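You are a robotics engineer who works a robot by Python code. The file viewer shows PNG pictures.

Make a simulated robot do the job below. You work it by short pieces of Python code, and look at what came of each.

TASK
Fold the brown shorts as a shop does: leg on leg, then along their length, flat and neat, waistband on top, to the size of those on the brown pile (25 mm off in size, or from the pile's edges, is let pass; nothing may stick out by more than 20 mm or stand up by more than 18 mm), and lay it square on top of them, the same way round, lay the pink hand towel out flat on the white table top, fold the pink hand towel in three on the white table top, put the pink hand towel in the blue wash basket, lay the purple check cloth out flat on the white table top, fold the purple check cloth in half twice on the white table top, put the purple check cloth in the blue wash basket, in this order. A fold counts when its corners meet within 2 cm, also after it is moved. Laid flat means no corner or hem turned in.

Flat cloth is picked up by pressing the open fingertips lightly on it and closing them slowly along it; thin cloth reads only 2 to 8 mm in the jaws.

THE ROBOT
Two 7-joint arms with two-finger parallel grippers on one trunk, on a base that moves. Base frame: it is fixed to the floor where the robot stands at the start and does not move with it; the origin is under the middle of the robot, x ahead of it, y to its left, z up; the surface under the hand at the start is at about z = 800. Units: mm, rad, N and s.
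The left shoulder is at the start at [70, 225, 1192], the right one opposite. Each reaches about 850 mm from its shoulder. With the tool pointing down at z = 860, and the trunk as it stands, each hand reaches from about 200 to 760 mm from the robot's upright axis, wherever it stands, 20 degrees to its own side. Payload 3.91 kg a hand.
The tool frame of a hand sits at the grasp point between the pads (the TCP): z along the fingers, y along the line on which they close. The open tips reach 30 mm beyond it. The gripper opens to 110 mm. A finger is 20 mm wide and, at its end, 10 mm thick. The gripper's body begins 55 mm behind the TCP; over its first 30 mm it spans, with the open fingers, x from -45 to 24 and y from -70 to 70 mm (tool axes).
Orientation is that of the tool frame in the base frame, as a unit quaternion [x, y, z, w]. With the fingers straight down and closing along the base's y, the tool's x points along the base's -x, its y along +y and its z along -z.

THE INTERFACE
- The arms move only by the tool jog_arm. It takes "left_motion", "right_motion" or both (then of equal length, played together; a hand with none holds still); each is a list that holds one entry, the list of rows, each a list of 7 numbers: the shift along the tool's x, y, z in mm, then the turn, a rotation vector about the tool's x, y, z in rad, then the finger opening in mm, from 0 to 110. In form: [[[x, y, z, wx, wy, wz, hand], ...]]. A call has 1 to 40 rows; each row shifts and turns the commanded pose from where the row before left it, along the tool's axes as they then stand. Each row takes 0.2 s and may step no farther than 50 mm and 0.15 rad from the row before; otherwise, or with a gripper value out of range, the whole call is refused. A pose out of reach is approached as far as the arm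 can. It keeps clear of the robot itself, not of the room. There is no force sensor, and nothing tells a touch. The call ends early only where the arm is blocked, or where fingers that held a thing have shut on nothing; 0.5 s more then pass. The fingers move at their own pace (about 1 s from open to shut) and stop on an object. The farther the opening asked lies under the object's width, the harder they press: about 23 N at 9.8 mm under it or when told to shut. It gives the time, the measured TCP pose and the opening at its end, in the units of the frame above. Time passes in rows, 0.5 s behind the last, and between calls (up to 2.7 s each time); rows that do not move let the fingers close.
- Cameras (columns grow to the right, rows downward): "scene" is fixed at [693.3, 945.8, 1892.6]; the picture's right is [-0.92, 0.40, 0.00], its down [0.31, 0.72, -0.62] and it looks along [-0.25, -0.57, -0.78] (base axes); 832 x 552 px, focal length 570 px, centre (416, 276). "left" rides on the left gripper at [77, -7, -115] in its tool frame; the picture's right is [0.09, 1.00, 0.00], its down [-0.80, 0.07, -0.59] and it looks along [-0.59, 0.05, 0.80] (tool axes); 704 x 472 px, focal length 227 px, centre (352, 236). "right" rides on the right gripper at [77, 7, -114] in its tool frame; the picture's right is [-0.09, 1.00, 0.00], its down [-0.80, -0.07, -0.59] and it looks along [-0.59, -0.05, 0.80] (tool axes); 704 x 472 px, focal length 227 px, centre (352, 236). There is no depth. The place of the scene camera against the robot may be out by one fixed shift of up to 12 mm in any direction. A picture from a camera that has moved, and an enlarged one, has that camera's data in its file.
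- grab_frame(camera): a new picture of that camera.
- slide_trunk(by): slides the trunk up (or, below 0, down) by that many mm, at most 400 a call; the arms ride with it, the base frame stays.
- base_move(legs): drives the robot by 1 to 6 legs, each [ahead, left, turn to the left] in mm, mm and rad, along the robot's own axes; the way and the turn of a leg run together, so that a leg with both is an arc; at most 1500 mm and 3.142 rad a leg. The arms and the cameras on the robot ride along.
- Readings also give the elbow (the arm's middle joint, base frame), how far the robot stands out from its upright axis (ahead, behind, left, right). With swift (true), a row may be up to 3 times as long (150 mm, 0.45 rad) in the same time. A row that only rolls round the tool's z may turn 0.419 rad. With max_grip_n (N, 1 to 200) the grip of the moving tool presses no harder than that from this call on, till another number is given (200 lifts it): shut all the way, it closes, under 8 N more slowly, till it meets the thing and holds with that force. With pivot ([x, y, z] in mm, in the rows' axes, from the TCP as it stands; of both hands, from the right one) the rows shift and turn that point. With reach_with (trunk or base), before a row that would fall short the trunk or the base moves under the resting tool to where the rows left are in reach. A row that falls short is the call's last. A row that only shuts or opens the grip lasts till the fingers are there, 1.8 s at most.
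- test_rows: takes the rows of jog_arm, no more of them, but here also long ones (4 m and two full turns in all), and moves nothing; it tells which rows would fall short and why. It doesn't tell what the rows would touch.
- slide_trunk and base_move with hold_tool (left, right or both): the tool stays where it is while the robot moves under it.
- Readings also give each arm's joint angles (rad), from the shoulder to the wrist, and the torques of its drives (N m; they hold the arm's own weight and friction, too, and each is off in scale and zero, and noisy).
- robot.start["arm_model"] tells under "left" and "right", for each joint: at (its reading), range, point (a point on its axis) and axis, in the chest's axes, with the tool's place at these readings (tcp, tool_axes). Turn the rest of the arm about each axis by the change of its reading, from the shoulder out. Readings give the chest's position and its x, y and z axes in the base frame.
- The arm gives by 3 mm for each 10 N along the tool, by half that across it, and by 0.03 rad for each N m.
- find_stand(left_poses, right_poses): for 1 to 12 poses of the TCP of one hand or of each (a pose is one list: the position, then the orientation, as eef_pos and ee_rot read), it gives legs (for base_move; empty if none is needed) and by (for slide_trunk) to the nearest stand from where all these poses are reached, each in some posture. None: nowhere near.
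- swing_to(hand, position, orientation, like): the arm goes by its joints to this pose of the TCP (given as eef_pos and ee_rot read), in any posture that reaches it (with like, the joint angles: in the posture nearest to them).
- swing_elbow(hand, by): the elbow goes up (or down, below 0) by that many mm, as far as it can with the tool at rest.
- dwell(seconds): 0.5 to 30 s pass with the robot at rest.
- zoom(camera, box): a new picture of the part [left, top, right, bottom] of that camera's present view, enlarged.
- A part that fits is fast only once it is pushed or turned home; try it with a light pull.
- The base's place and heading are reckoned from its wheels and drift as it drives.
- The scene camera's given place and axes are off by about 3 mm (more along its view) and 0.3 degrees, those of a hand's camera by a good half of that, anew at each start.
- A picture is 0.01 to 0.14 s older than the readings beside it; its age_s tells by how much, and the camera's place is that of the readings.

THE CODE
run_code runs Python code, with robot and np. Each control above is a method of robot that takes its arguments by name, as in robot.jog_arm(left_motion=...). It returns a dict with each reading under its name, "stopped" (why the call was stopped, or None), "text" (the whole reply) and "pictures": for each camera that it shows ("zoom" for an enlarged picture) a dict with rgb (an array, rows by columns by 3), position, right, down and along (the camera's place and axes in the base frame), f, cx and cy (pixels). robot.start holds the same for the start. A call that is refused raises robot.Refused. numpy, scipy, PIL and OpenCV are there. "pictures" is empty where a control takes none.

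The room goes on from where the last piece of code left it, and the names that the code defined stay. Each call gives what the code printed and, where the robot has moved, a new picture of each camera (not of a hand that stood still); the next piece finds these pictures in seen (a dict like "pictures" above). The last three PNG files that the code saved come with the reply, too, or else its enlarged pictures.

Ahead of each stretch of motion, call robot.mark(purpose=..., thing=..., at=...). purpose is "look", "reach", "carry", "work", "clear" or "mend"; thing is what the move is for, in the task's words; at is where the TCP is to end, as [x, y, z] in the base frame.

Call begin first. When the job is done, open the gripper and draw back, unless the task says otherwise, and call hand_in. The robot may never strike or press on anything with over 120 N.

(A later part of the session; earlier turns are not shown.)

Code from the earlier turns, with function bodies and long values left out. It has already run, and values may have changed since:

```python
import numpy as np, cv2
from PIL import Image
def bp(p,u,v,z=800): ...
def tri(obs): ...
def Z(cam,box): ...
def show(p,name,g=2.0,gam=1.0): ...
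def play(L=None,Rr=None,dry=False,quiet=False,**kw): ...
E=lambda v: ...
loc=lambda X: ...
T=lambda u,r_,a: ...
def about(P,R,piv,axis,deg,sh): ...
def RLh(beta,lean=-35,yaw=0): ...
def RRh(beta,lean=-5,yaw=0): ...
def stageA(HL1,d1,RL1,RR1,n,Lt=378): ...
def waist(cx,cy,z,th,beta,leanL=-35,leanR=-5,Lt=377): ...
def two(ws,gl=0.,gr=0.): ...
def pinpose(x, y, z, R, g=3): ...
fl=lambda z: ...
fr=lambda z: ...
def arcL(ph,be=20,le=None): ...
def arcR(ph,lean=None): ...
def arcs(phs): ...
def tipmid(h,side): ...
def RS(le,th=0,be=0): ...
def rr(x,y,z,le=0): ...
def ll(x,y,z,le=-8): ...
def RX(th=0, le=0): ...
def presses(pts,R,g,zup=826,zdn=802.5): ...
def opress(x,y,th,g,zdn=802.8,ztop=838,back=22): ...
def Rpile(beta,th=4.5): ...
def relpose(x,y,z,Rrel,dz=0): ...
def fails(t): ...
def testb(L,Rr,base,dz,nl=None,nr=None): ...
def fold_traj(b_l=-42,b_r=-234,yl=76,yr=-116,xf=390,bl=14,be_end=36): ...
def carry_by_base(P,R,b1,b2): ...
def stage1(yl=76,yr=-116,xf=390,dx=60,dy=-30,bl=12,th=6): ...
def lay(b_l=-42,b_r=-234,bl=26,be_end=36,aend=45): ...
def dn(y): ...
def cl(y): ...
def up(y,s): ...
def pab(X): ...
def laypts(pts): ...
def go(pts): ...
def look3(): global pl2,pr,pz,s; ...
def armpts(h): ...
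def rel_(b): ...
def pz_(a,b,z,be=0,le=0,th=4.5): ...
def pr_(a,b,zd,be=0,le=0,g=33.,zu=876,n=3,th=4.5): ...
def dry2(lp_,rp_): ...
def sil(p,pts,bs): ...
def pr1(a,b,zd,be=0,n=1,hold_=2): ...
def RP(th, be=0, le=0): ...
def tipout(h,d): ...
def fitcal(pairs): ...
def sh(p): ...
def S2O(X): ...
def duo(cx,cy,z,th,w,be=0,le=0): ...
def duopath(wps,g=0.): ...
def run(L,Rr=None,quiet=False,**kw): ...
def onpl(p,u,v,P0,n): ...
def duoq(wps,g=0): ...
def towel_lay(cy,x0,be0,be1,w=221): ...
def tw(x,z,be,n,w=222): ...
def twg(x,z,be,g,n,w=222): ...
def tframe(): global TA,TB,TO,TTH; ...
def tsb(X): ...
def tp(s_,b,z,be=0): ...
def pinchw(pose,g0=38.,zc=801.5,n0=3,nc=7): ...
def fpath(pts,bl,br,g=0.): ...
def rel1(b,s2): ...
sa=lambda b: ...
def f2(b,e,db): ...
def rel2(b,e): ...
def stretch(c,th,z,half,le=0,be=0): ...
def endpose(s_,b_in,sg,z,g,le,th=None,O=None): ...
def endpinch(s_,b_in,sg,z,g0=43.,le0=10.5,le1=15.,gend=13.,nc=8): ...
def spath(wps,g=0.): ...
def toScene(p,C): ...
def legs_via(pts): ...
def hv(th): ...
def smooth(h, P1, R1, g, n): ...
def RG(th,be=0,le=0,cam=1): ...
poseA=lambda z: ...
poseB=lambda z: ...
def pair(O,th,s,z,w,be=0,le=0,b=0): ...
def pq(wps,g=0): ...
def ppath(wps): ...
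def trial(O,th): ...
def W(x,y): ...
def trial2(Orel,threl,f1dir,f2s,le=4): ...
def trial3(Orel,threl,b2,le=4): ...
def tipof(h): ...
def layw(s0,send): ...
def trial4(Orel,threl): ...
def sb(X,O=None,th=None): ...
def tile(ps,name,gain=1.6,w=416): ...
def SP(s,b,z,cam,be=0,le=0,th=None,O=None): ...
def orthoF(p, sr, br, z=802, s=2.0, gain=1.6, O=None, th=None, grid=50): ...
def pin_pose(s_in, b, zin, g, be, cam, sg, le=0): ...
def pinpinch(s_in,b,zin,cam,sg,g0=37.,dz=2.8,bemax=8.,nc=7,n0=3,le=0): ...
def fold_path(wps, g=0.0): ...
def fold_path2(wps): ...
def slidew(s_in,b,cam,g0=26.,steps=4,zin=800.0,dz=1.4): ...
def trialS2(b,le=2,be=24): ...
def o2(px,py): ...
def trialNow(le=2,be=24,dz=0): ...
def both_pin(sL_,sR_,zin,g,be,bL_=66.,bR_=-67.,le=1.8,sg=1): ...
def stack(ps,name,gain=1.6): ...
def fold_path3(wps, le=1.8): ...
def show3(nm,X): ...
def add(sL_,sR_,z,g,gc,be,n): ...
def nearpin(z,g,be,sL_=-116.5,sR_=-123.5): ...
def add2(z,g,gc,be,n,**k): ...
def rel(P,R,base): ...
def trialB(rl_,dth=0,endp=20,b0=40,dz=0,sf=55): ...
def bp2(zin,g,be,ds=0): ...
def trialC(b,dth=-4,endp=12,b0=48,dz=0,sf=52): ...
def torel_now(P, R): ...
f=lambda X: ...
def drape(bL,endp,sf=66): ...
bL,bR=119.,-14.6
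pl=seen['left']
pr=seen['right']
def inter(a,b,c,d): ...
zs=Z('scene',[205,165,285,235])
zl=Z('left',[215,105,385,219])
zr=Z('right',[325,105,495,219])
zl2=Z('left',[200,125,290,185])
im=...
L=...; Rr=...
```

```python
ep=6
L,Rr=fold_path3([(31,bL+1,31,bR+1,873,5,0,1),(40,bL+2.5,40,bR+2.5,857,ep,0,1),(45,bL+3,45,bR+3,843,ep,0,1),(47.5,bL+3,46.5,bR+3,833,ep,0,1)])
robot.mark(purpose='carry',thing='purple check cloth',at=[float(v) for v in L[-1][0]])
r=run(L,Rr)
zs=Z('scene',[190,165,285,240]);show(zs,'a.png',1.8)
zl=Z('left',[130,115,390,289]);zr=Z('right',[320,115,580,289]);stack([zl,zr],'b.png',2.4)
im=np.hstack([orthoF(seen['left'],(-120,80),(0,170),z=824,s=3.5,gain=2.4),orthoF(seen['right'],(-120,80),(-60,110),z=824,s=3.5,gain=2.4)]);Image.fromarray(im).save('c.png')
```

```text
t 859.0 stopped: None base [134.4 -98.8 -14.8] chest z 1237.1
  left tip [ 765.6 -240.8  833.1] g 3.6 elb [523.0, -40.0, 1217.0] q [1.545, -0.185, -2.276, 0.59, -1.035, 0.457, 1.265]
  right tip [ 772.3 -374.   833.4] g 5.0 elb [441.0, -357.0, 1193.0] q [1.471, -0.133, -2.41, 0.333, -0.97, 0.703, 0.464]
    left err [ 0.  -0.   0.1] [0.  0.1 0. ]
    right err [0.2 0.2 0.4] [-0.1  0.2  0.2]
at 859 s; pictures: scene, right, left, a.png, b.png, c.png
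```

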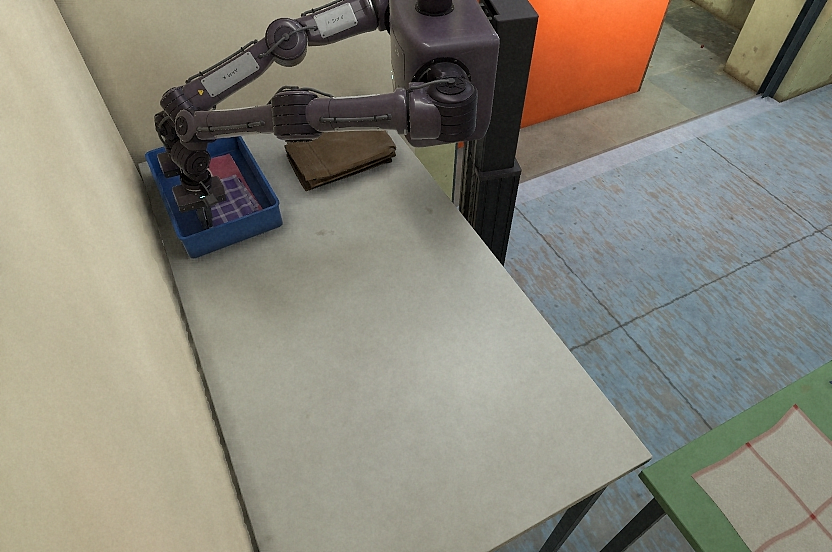

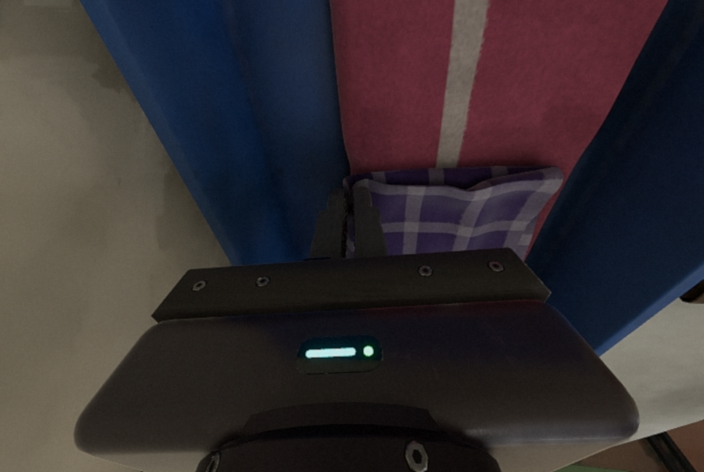

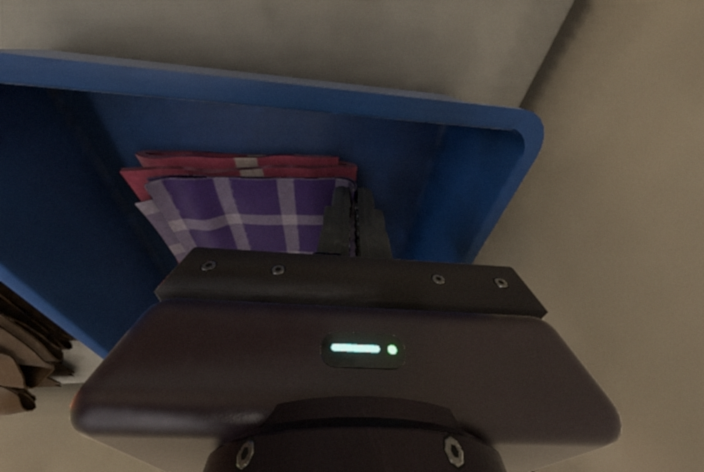

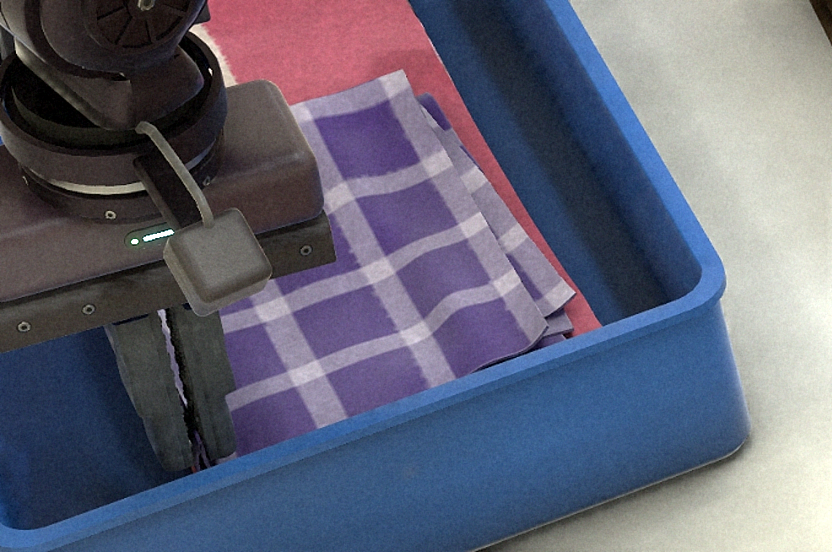

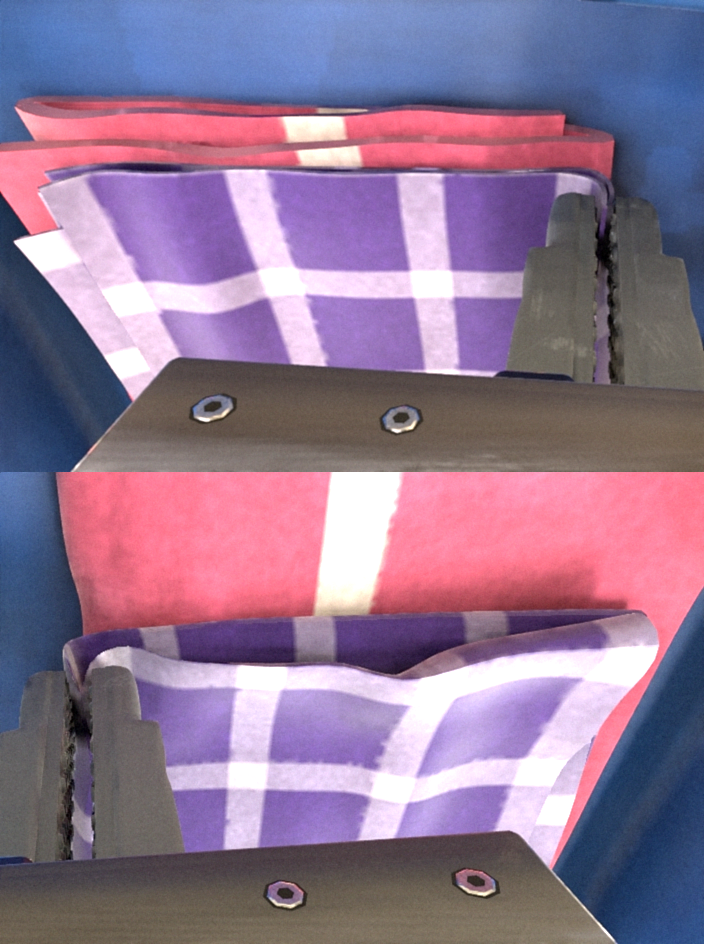

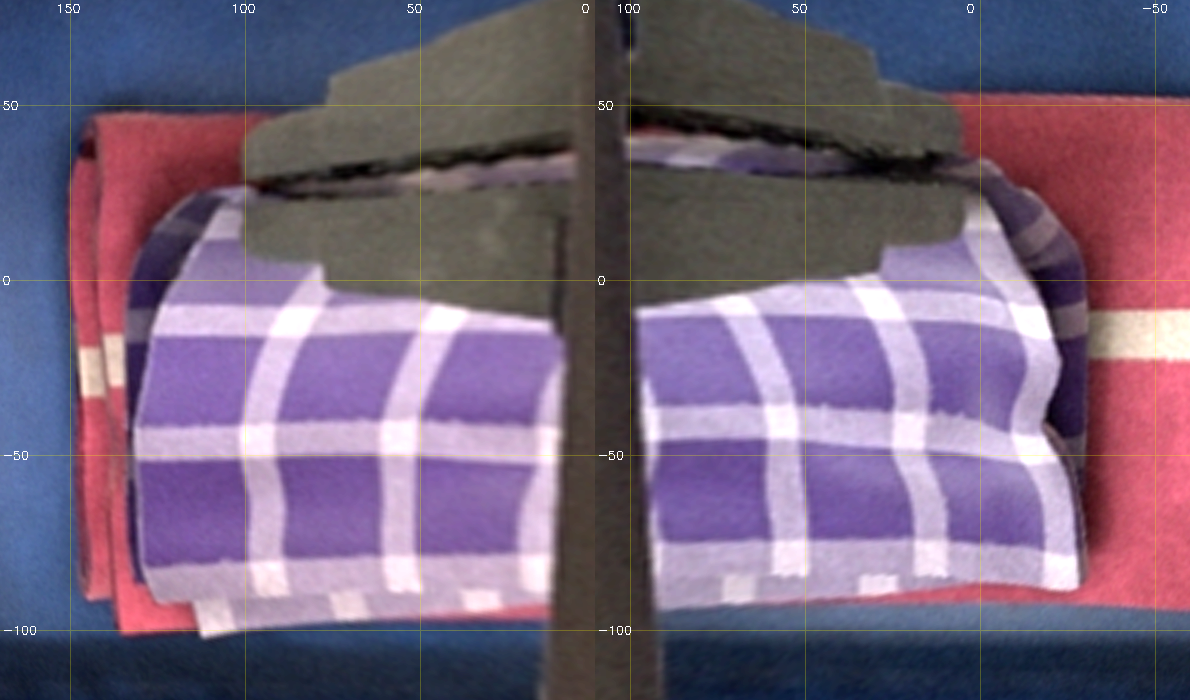

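```python
zs=Z('scene',[240,195,270,215]);show(zs,'a.png',1.8)
zl=Z('left',[115,155,205,215]);show(zl,'b.png',2.4)
im=np.hstack([orthoF(seen['left'],(-120,80),(40,170),z=824,s=3.5,gain=2.4),orthoF(seen['right'],(-120,80),(-60,70),z=824,s=3.5,gain=2.4)]);Image.fromarray(im).save('c.png')
```

```text
at 859 s; pictures: a.png, b.png, c.png
```

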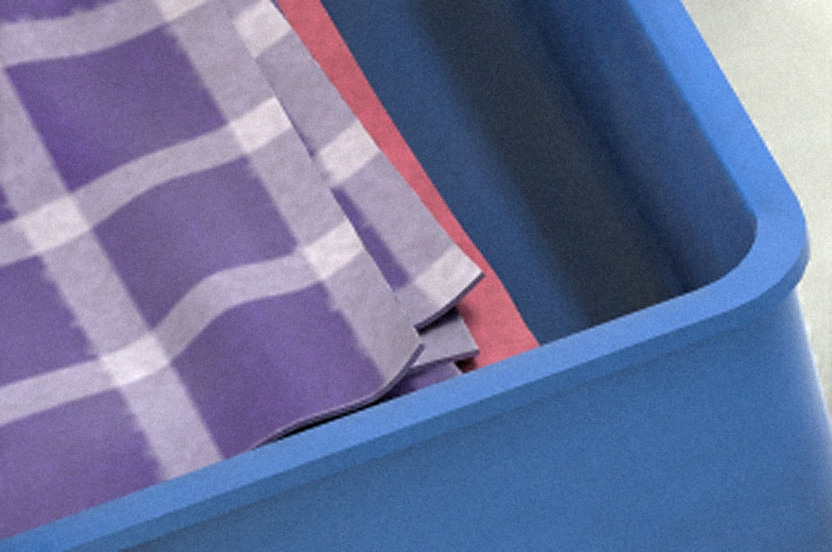

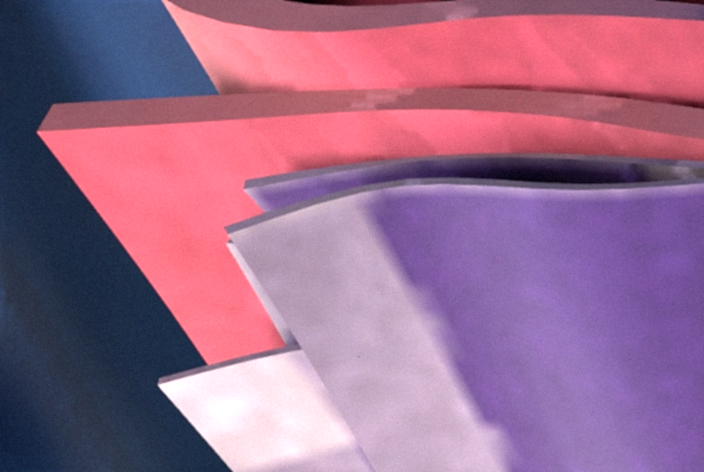

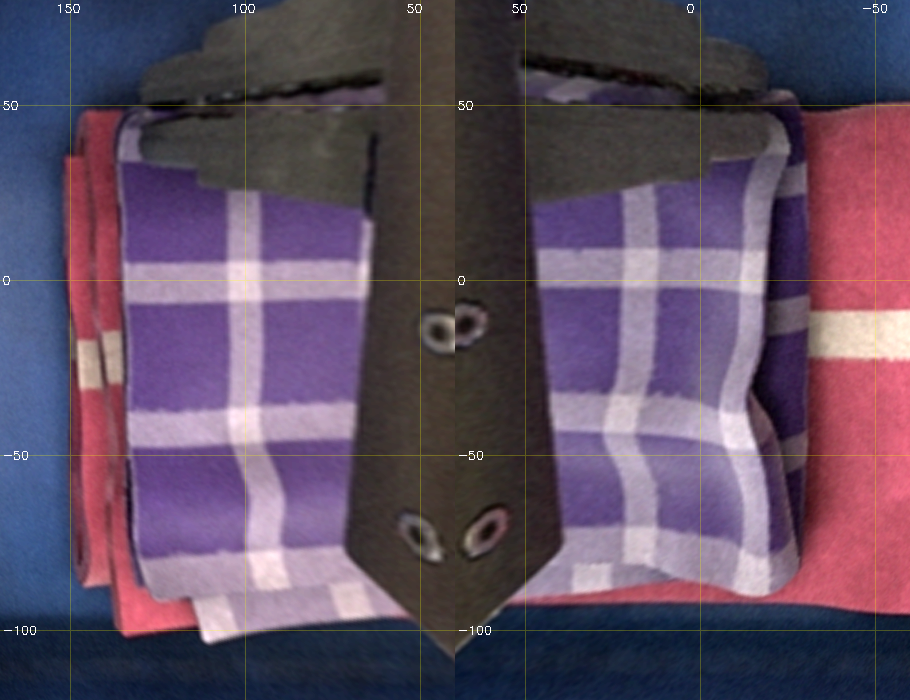

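```python
def corners(obs):
    Xs={}
    for nm,us,ul in obs:
        X,e=tri([(sh(zs),*us),(zl,*ul)]);Xs[nm]=X;print(nm,sb(X).round(1),X[2].round(1),e)
    ks=list(Xs);print({a+b:round(float(np.linalg.norm(Xs[a]-Xs[b])),1) for i,a in enumerate(ks) for b in ks[i+1:]});return Xs
Xs=corners([('1',(468,383),(245,184)),('2',(478,351),(229,241)),('3',(483,274),(159,382)),('4',(423,346),(227,230))])
X,e=tri([(sh(zs),553,366),(zl,38,130)]);print('towel corner',sb(X),X[2],e)
```

```text
1 [-85.9 132. ] 825.3 [np.float64(1.0), np.float64(1.0)]
2 [-89.5 126.6] 825.6 [np.float64(0.6), np.float64(0.6)]
3 [-95.3 116.9] 832.3 [np.float64(0.6), np.float64(0.6)]
4 [-80.3 133.6] 837.3 [np.float64(0.6), np.float64(0.6)]
{'12': 6.5, '13': 19.1, '14': 13.4, '23': 13.1, '24': 16.5, '34': 23.0}
towel corner [-99.21 135.83] 825.4978278469623 [np.float64(0.7), np.float64(0.7)]
at 859 s; pictures: none, as the robot has not moved
```

```python
L,Rr=fold_path3([(40.5,bL-2,42.5,bR-2,832,ep,0,3)])
robot.mark(purpose='mend',thing='purple check cloth',at=[float(v) for v in L[-1][0]])
r=run(L,Rr)
zs=Z('scene',[240,195,270,215]);show(zs,'a.png',1.8)
zl=Z('left',[120,150,210,210]);show(zl,'b.png',2.4)
pl=r['pictures']['left'];pr=r['pictures']['right']
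im=np.hstack([orthoF(pl,(-120,80),(40,170),z=826,s=3.5,gain=2.4),orthoF(pr,(-120,80),(-60,70),z=826,s=3.5,gain=2.4)]);Image.fromarray(im).save('c.png')
```

```text
t 860.5 stopped: None base [134.4 -98.8 -14.8] chest z 1237.1
  left tip [ 759.  -246.   832.4] g 3.6 elb [523.0, -40.0, 1218.0] q [1.548, -0.185, -2.258, 0.614, -1.038, 0.435, 1.279]
  right tip [ 768.4 -379.7  832.6] g 5.0 elb [441.0, -368.0, 1198.0] q [1.485, -0.094, -2.349, 0.379, -0.995, 0.646, 0.431]
    left err [0.2 0.2 0.4] [-0.1  0.1  0. ]
    right err [-0.  -0.3  0.6] [-0.1  0.2  0.2]
Traceback (most recent call last):
  File "code437", line 6, in <module>
    pl=r['pictures']['left'];pr=r['pictures']['right']
       ~~~~~~~~~~~~~^^^^^^^^
KeyError: 'left'
at 861 s; pictures: scene, right, left, a.png, b.png
```

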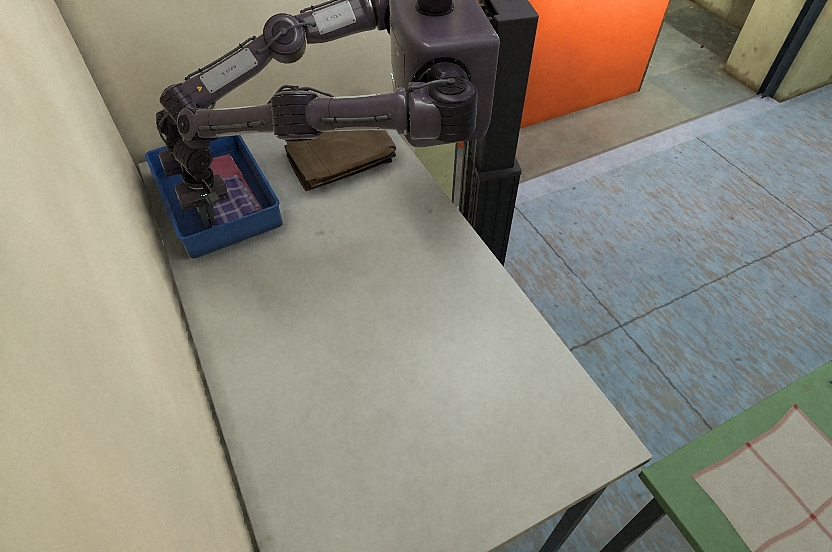

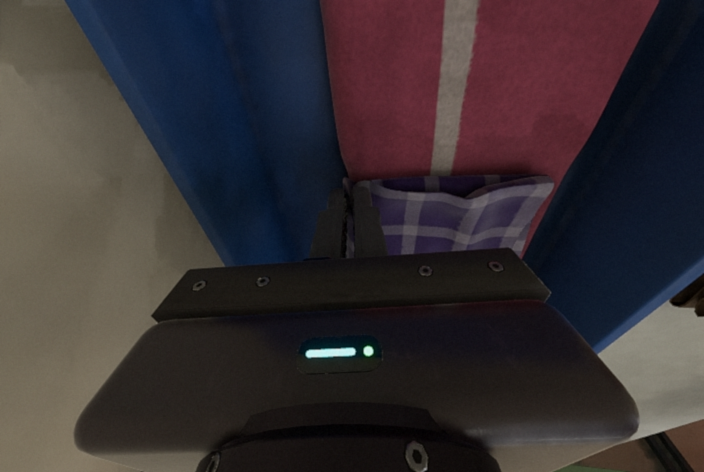

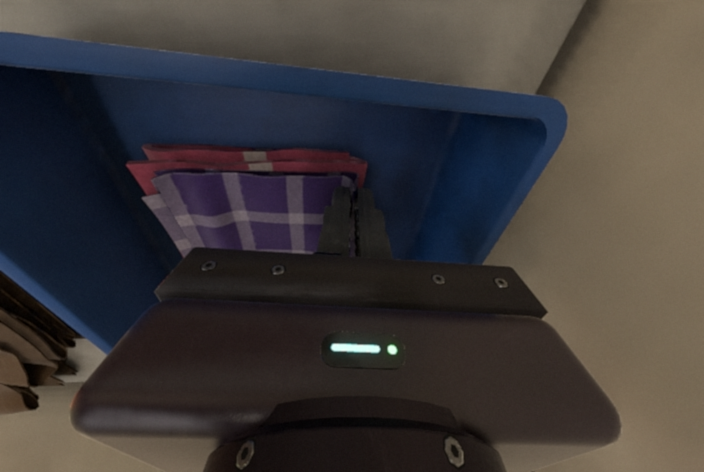

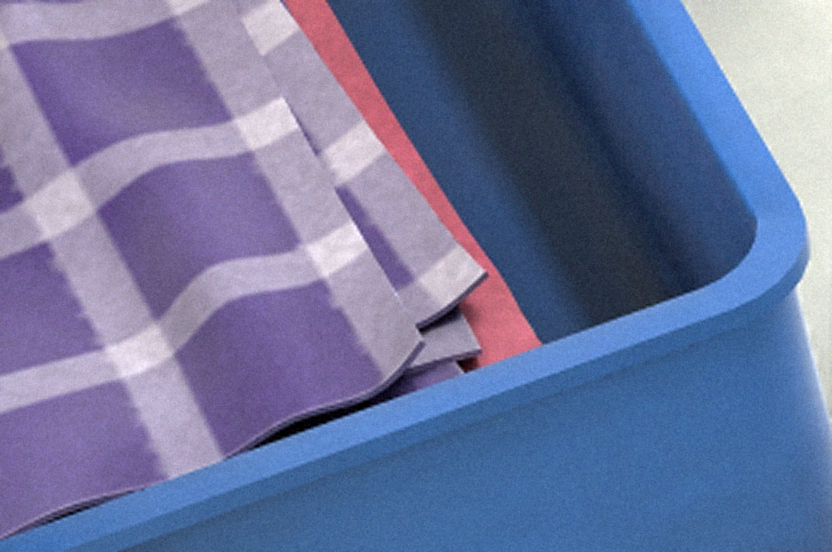

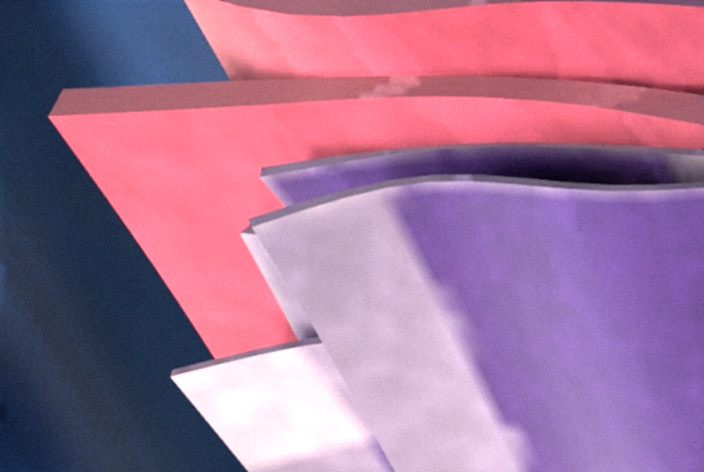

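```python
L,Rr=fold_path3([(40,bL-2,40,bR-2,850,ep,0,1),(35,bL-2,34,bR-2,871,5,0,1),(28,bL-2,25,bR-2,889,4,0,2)])
robot.mark(purpose='mend',thing='purple check cloth',at=[float(v) for v in L[-1][0]])
r=run(L,Rr)
zs=Z('scene',[240,195,270,215]);show(zs,'a.png',1.8)
zl=Z('left',[190,130,280,190]);show(zl,'b.png',2.4)
z2=Z('scene',[205,165,285,235]);show(z2,'c.png',1.8)
```

```text
t 862.0 stopped: None base [134.4 -98.8 -14.8] chest z 1237.1
  left tip [ 745.4 -246.   889. ] g 3.6 elb [531.0, -23.0, 1258.0] q [1.679, -0.117, -2.161, 0.771, -1.147, 0.436, 1.288]
  right tip [ 749.2 -380.5  890. ] g 5.0 elb [435.0, -411.0, 1250.0] q [1.651, 0.058, -2.162, 0.677, -1.15, 0.496, 0.407]
    left err [-0.9  0.7 -0. ] [ 0.2  0.  -0. ]
    right err [-1.9 -0.   1. ] [-0.1 -0.1  0.3]
at 862 s; pictures: scene, right, left, a.png, b.png, c.png
```

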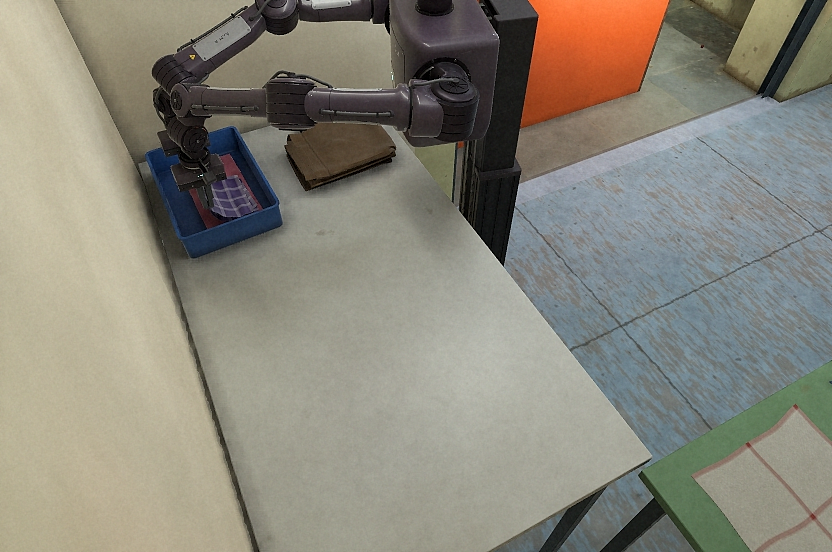

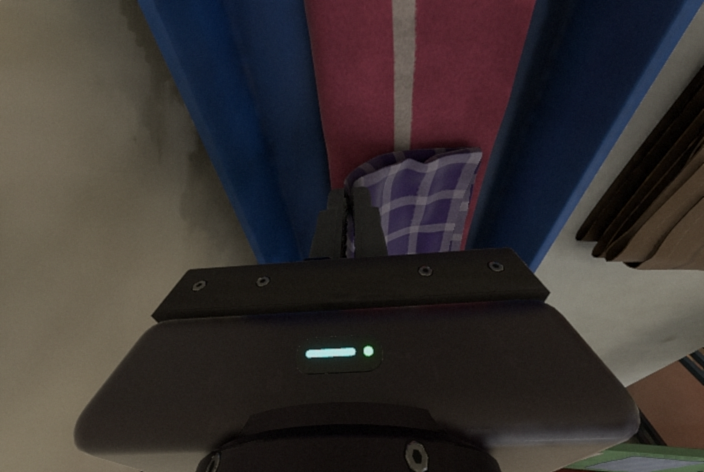

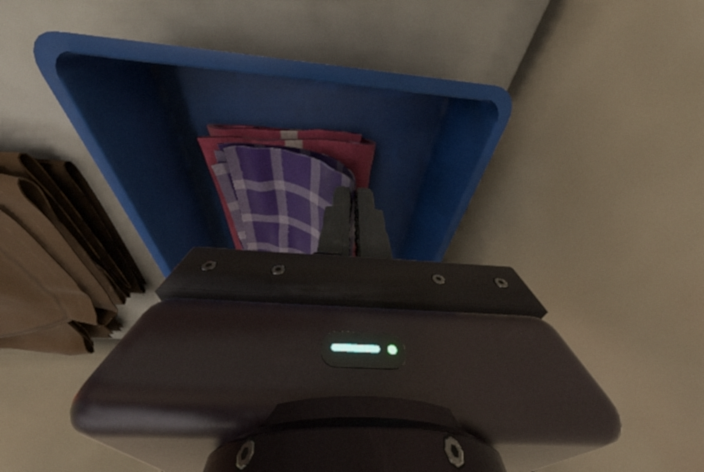

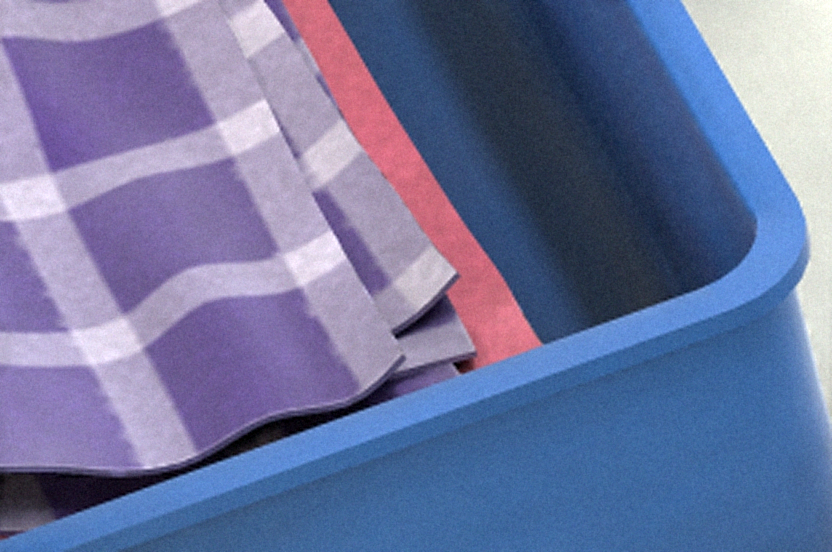

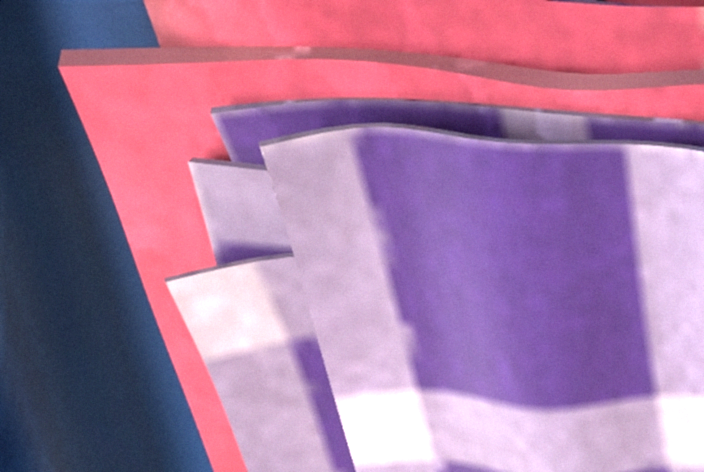

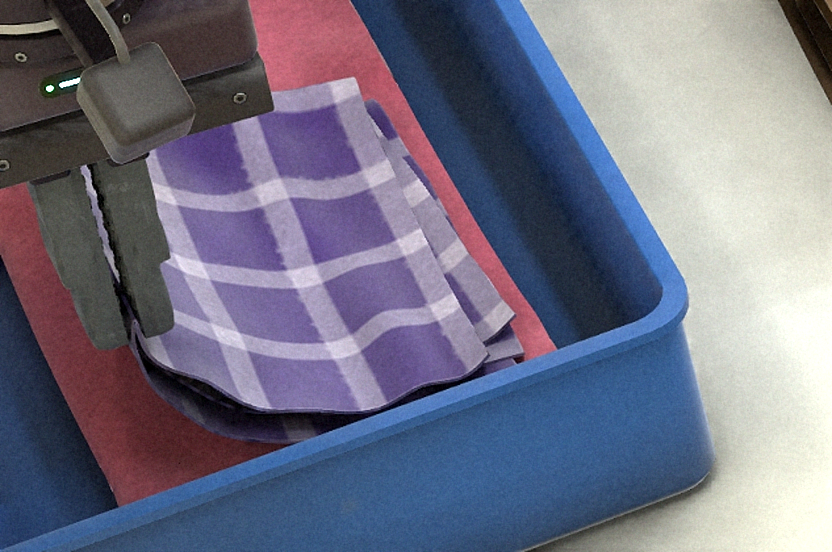

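```python
Xs=corners([('1',(468,385),(211,111)),('2',(475,353),(190,160)),('3',(458,276),(167,279)),('4',(403,357),(261,145))])
```

```text
1 [-85.8 132.3] 824.4 [np.float64(0.6), np.float64(0.6)]
2 [-89.  127.2] 825.6 [np.float64(0.4), np.float64(0.4)]
3 [-91.4 116.5] 833.0 [np.float64(0.4), np.float64(0.4)]
4 [-76.9 132.6] 835.1 [np.float64(0.4), np.float64(0.4)]
{'12': 6.2, '13': 18.9, '14': 14.0, '23': 13.2, '24': 16.3, '34': 21.8}
at 862 s; pictures: none, as the robot has not moved
```

```python
L,Rr=fold_path3([(37.5,bL,35,bR,871,5,0,1),(45,bL,42.5,bR,851,ep,0,1),(48.5,bL,46.5,bR,836,ep,0,1),(49,bL,47.5,bR,829,ep,0,1)])
robot.mark(purpose='carry',thing='purple check cloth',at=[float(v) for v in L[-1][0]])
r=run(L,Rr)
a=Z('left',[270,140,440,255]);b=Z('right',[270,140,440,255]);stack([a,b],'a.png',2.6)
zs=Z('scene',[190,165,285,240]);show(zs,'b.png',1.8)
```

```text
t 863.8 stopped: None base [134.4 -98.8 -14.8] chest z 1238.0
  left tip [ 767.  -244.1  828.8] g 3.6 elb [518.0, -48.0, 1211.0] q [1.525, -0.22, -2.32, 0.536, -1.016, 0.499, 1.272]
  right tip [ 773.5 -377.3  829.1] g 5.0 elb [440.0, -353.0, 1186.0] q [1.445, -0.147, -2.435, 0.283, -0.958, 0.728, 0.461]
    left err [-0.1 -0.4 -0.2] [-0.   0.2  0. ]
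    right err [ 0.1 -0.2  0.1] [-0.  -0.1  0.1]
at 864 s; pictures: scene, right, left, a.png, b.png
```

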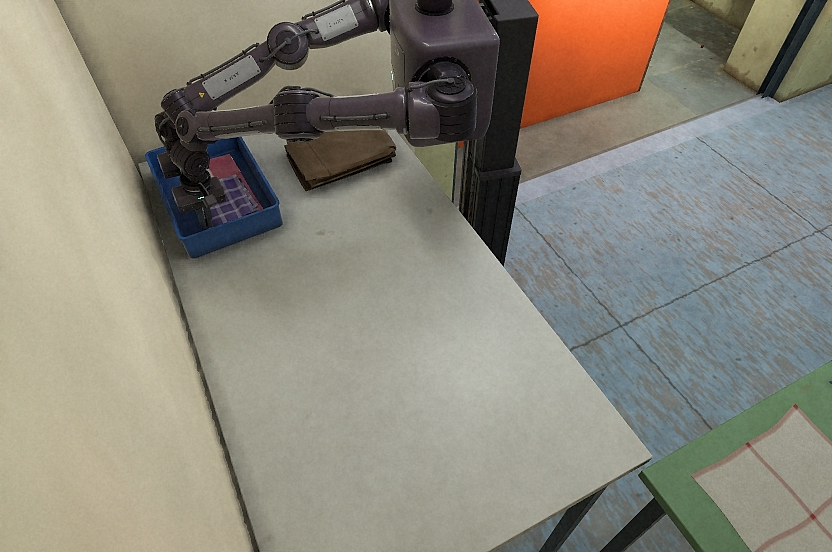

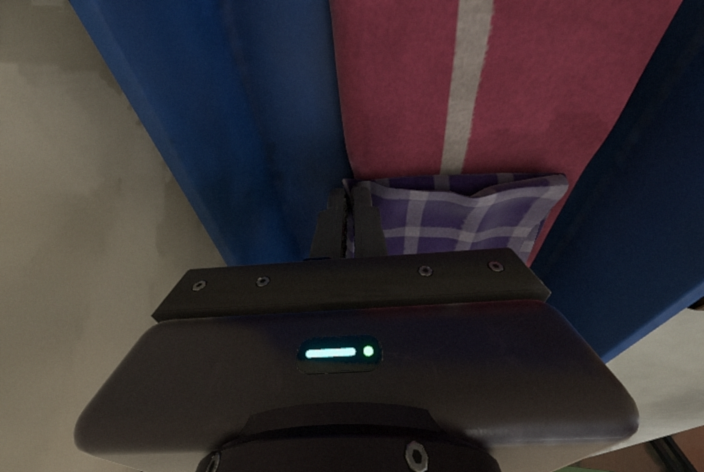

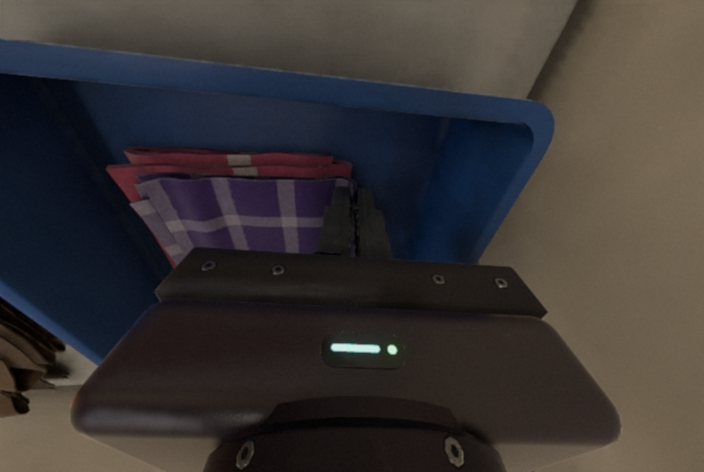

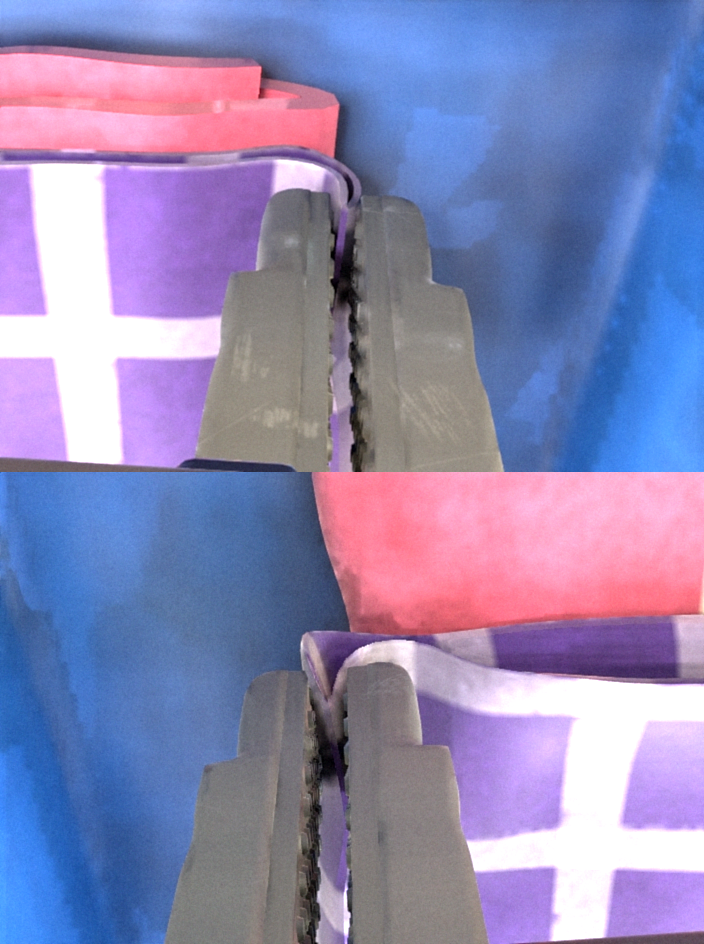

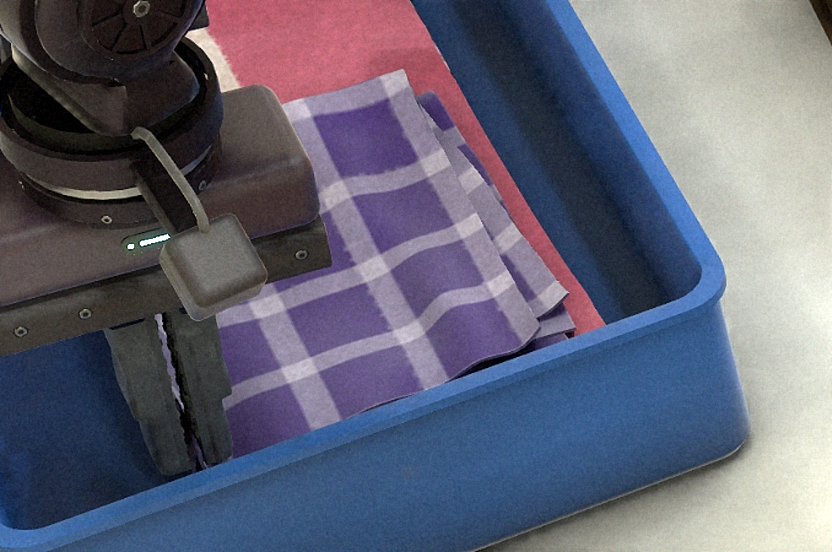

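```python
L,Rr=fold_path3([(51,bL,49.5,bR,829,ep,12,1),(54,bL,52.5,bR,829.5,ep,21,1),(57,bL,55.5,bR,830,ep,30,1),(59,bL,57.5,bR,831,ep,34,1),(59,bL,57.5,bR,838,ep,34,1),(55,bL,54,bR,862,ep,34,1),(40,bL,40,bR,880,5,34,1)])
print(play(L,Rr,dry=True))
robot.mark(purpose='clear',thing='purple check cloth',at=[float(v) for v in L[-1][0]])
r=run(L,Rr)
a=Z('left',[180,110,440,284]);b=Z('right',[270,110,530,284]);stack([a,b],'a.png',2.2)
zs=Z('scene',[180,165,285,245]);show(zs,'b.png',1.8)
```

```text
right hand would fall short: row 3 (row 3: joint 3 at its end ; short by 3.0 mm and 0.0 rad; another posture of the arm reaches the last pose)
Traceback (most recent call last):
  File "code441", line 4, in <module>
    r=run(L,Rr)
  File "code277", line 12, in run
    t=play(L,Rr,dry=True);assert 'every row' in t,t
                                 ^^^^^^^^^^^^^^^^
AssertionError: right hand would fall short: row 3 (row 3: joint 3 at its end ; short by 3.0 mm and 0.0 rad; another posture of the arm reaches the last pose)
at 864 s; pictures: scene
```

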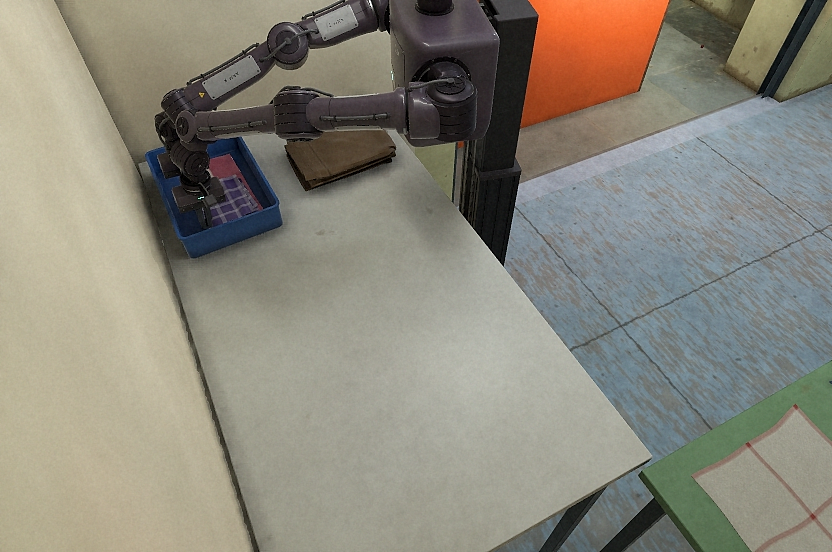

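```python
L,Rr=fold_path3([(51,bL,49.5,bR,829,7,12,1),(54,bL,52.5,bR,829.8,8,21,1),(57,bL,55.5,bR,831,9,30,1),(59,bL,57.5,bR,832.5,9.5,34,1),(59,bL,57.5,bR,840,9.5,34,1),(55,bL,54,bR,862,8,34,1),(40,bL,40,bR,880,6,34,1)])
print(play(L,Rr,dry=True))
robot.mark(purpose='clear',thing='purple check cloth',at=[float(v) for v in L[-1][0]])
r=run(L,Rr)
a=Z('left',[180,110,440,284]);b=Z('right',[270,110,530,284]);stack([a,b],'a.png',2.2)
zs=Z('scene',[180,165,285,245]);show(zs,'b.png',1.8)
```

```text
every row is in reach
t 866.2 stopped: None base [134.4 -98.8 -14.8] chest z 1237.4
  left tip [ 757.2 -243.3  880.5] g 33.8 elb [532.0, -23.0, 1248.0] q [1.641, -0.115, -2.131, 0.726, -1.15, 0.37, 1.248]
  right tip [ 765.4 -376.7  880.7] g 33.5 elb [439.0, -397.0, 1240.0] q [1.618, 0.007, -2.215, 0.59, -1.082, 0.541, 0.424]
    left err [-1.1  0.9  0.5] [0.  0.1 0. ]
    right err [-0.5  0.8  0.7] [ 0.2 -0.1  0.2]
at 866 s; pictures: scene, right, left, a.png, b.png
```

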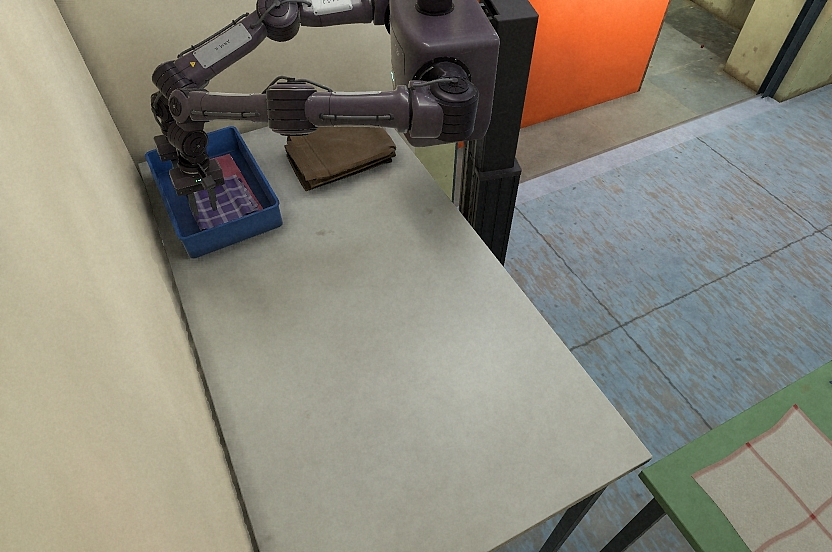

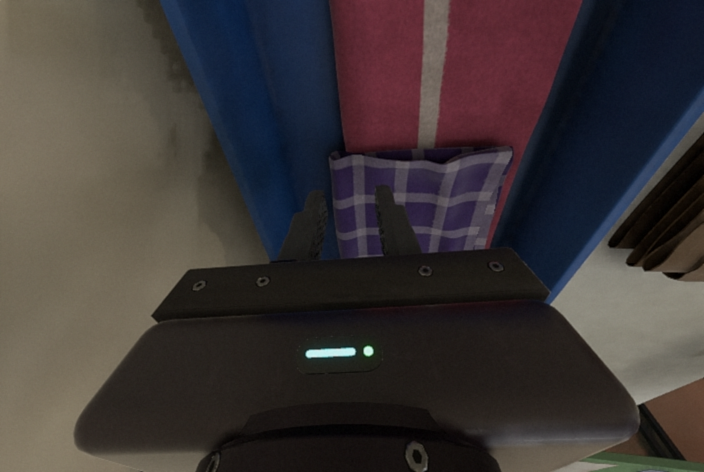

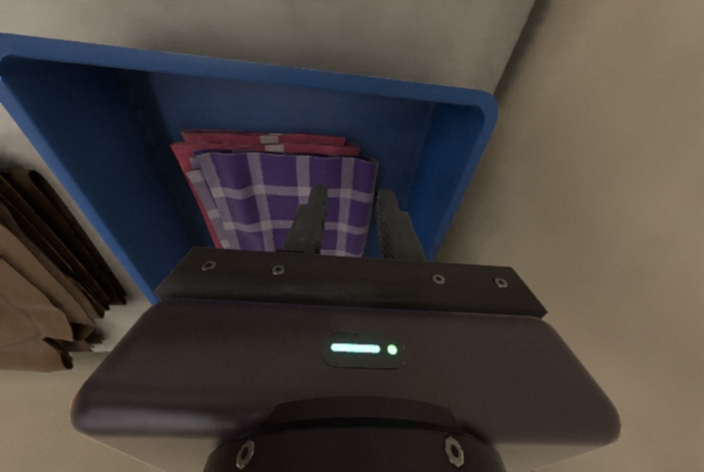

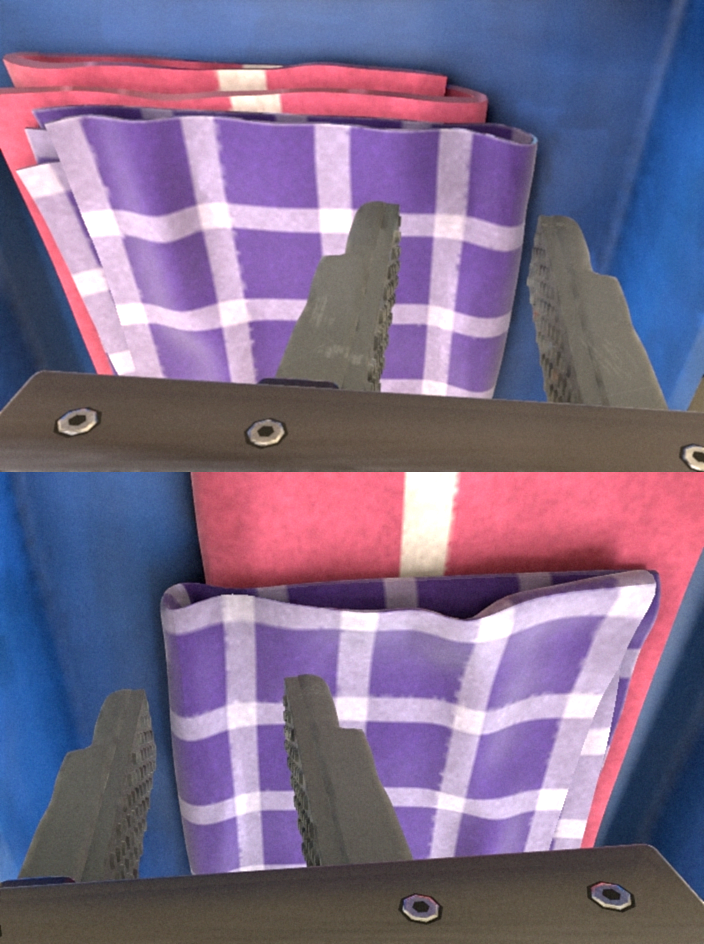

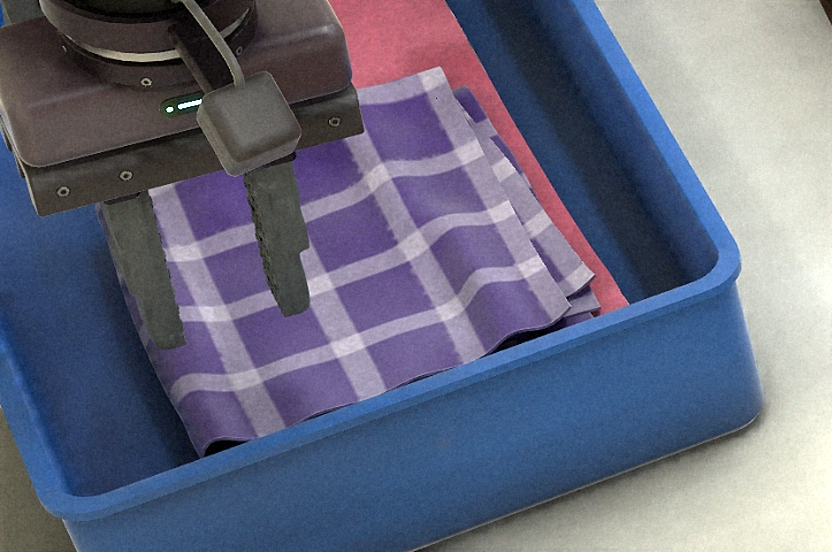

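```python
zs=Z('scene',[240,195,270,215]);show(zs,'a.png',1.8)
zl=Z('left',[165,135,255,195]);show(zl,'b.png',2.4)
pl=seen['left'];pr=seen['right']
im=np.hstack([orthoF(pl,(-120,90),(20,170),z=828,s=3.5,gain=2.4),orthoF(pr,(-120,90),(-60,90),z=828,s=3.5,gain=2.4)]);Image.fromarray(im).save('c.png')
```

```text
at 866 s; pictures: a.png, b.png, c.png
```

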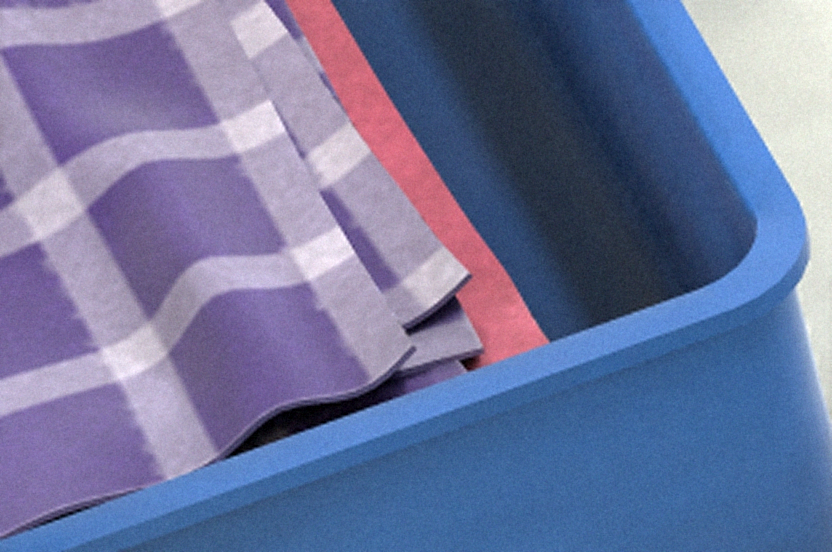

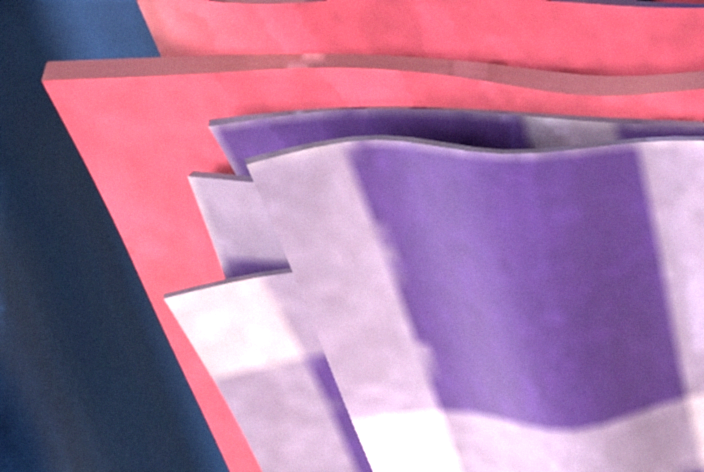

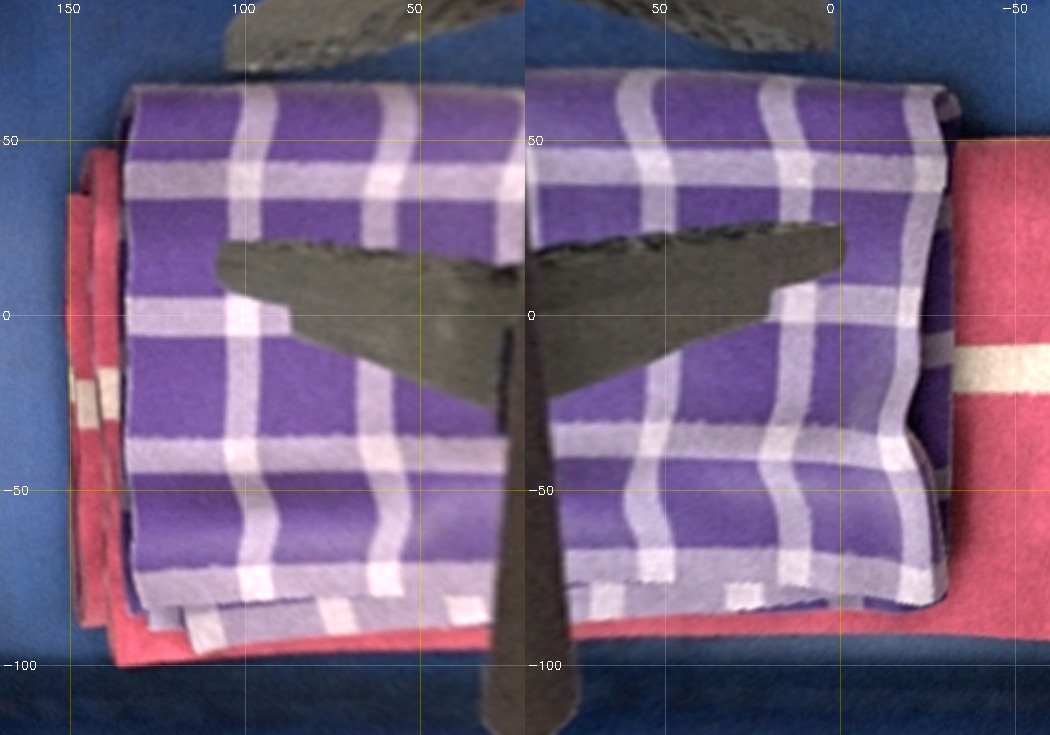

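```python
Xs=corners([('1',(474,382),(209,123)),('2',(483,349),(189,175)),('3',(471,274),(165,296)),('4',(414,347),(247,162))])
for nm,us,ul in [('towel',(563,362),(42,79)),('p4 stripe a',(313,283),(358,414)),('p3 stripe',(455,254),(193,347)),('p4 edge',(345,394),(352,143))]:
    X,e=tri([(sh(zs),*us),(zl,*ul)]);print(nm,sb(X).round(1),X[2].round(1),e)
# heights along the left edge from the two hand views taken so far
zl2=Z('left',[165,135,300,225]);show(zl2,'a.png',2.2)
zs2=Z('scene',[222,186,270,218]);show(zs2,'b.png',1.8)
```

```text
1 [-86.9 132. ] 824.4 [np.float64(0.7), np.float64(0.7)]
2 [-90.4 126.6] 825.3 [np.float64(0.4), np.float64(0.4)]
3 [-93.5 116. ] 831.9 [np.float64(0.3), np.float64(0.3)]
4 [-79.  132.2] 836.0 [np.float64(0.3), np.float64(0.3)]
{'12': 6.5, '13': 18.8, '14': 14.1, '23': 12.8, '24': 16.6, '34': 22.1}
towel [-101.   135.7] 825.1 [np.float64(0.5), np.float64(0.5)]
p4 stripe a [-71.7 109. ] 838.5 [np.float64(3.6), np.float64(3.6)]
p3 stripe [-92.7 110.3] 831.9 [np.float64(0.2), np.float64(0.2)]
p4 edge [-67.  135.5] 835.9 [np.float64(2.0), np.float64(2.0)]
at 866 s; pictures: a.png, b.png
```

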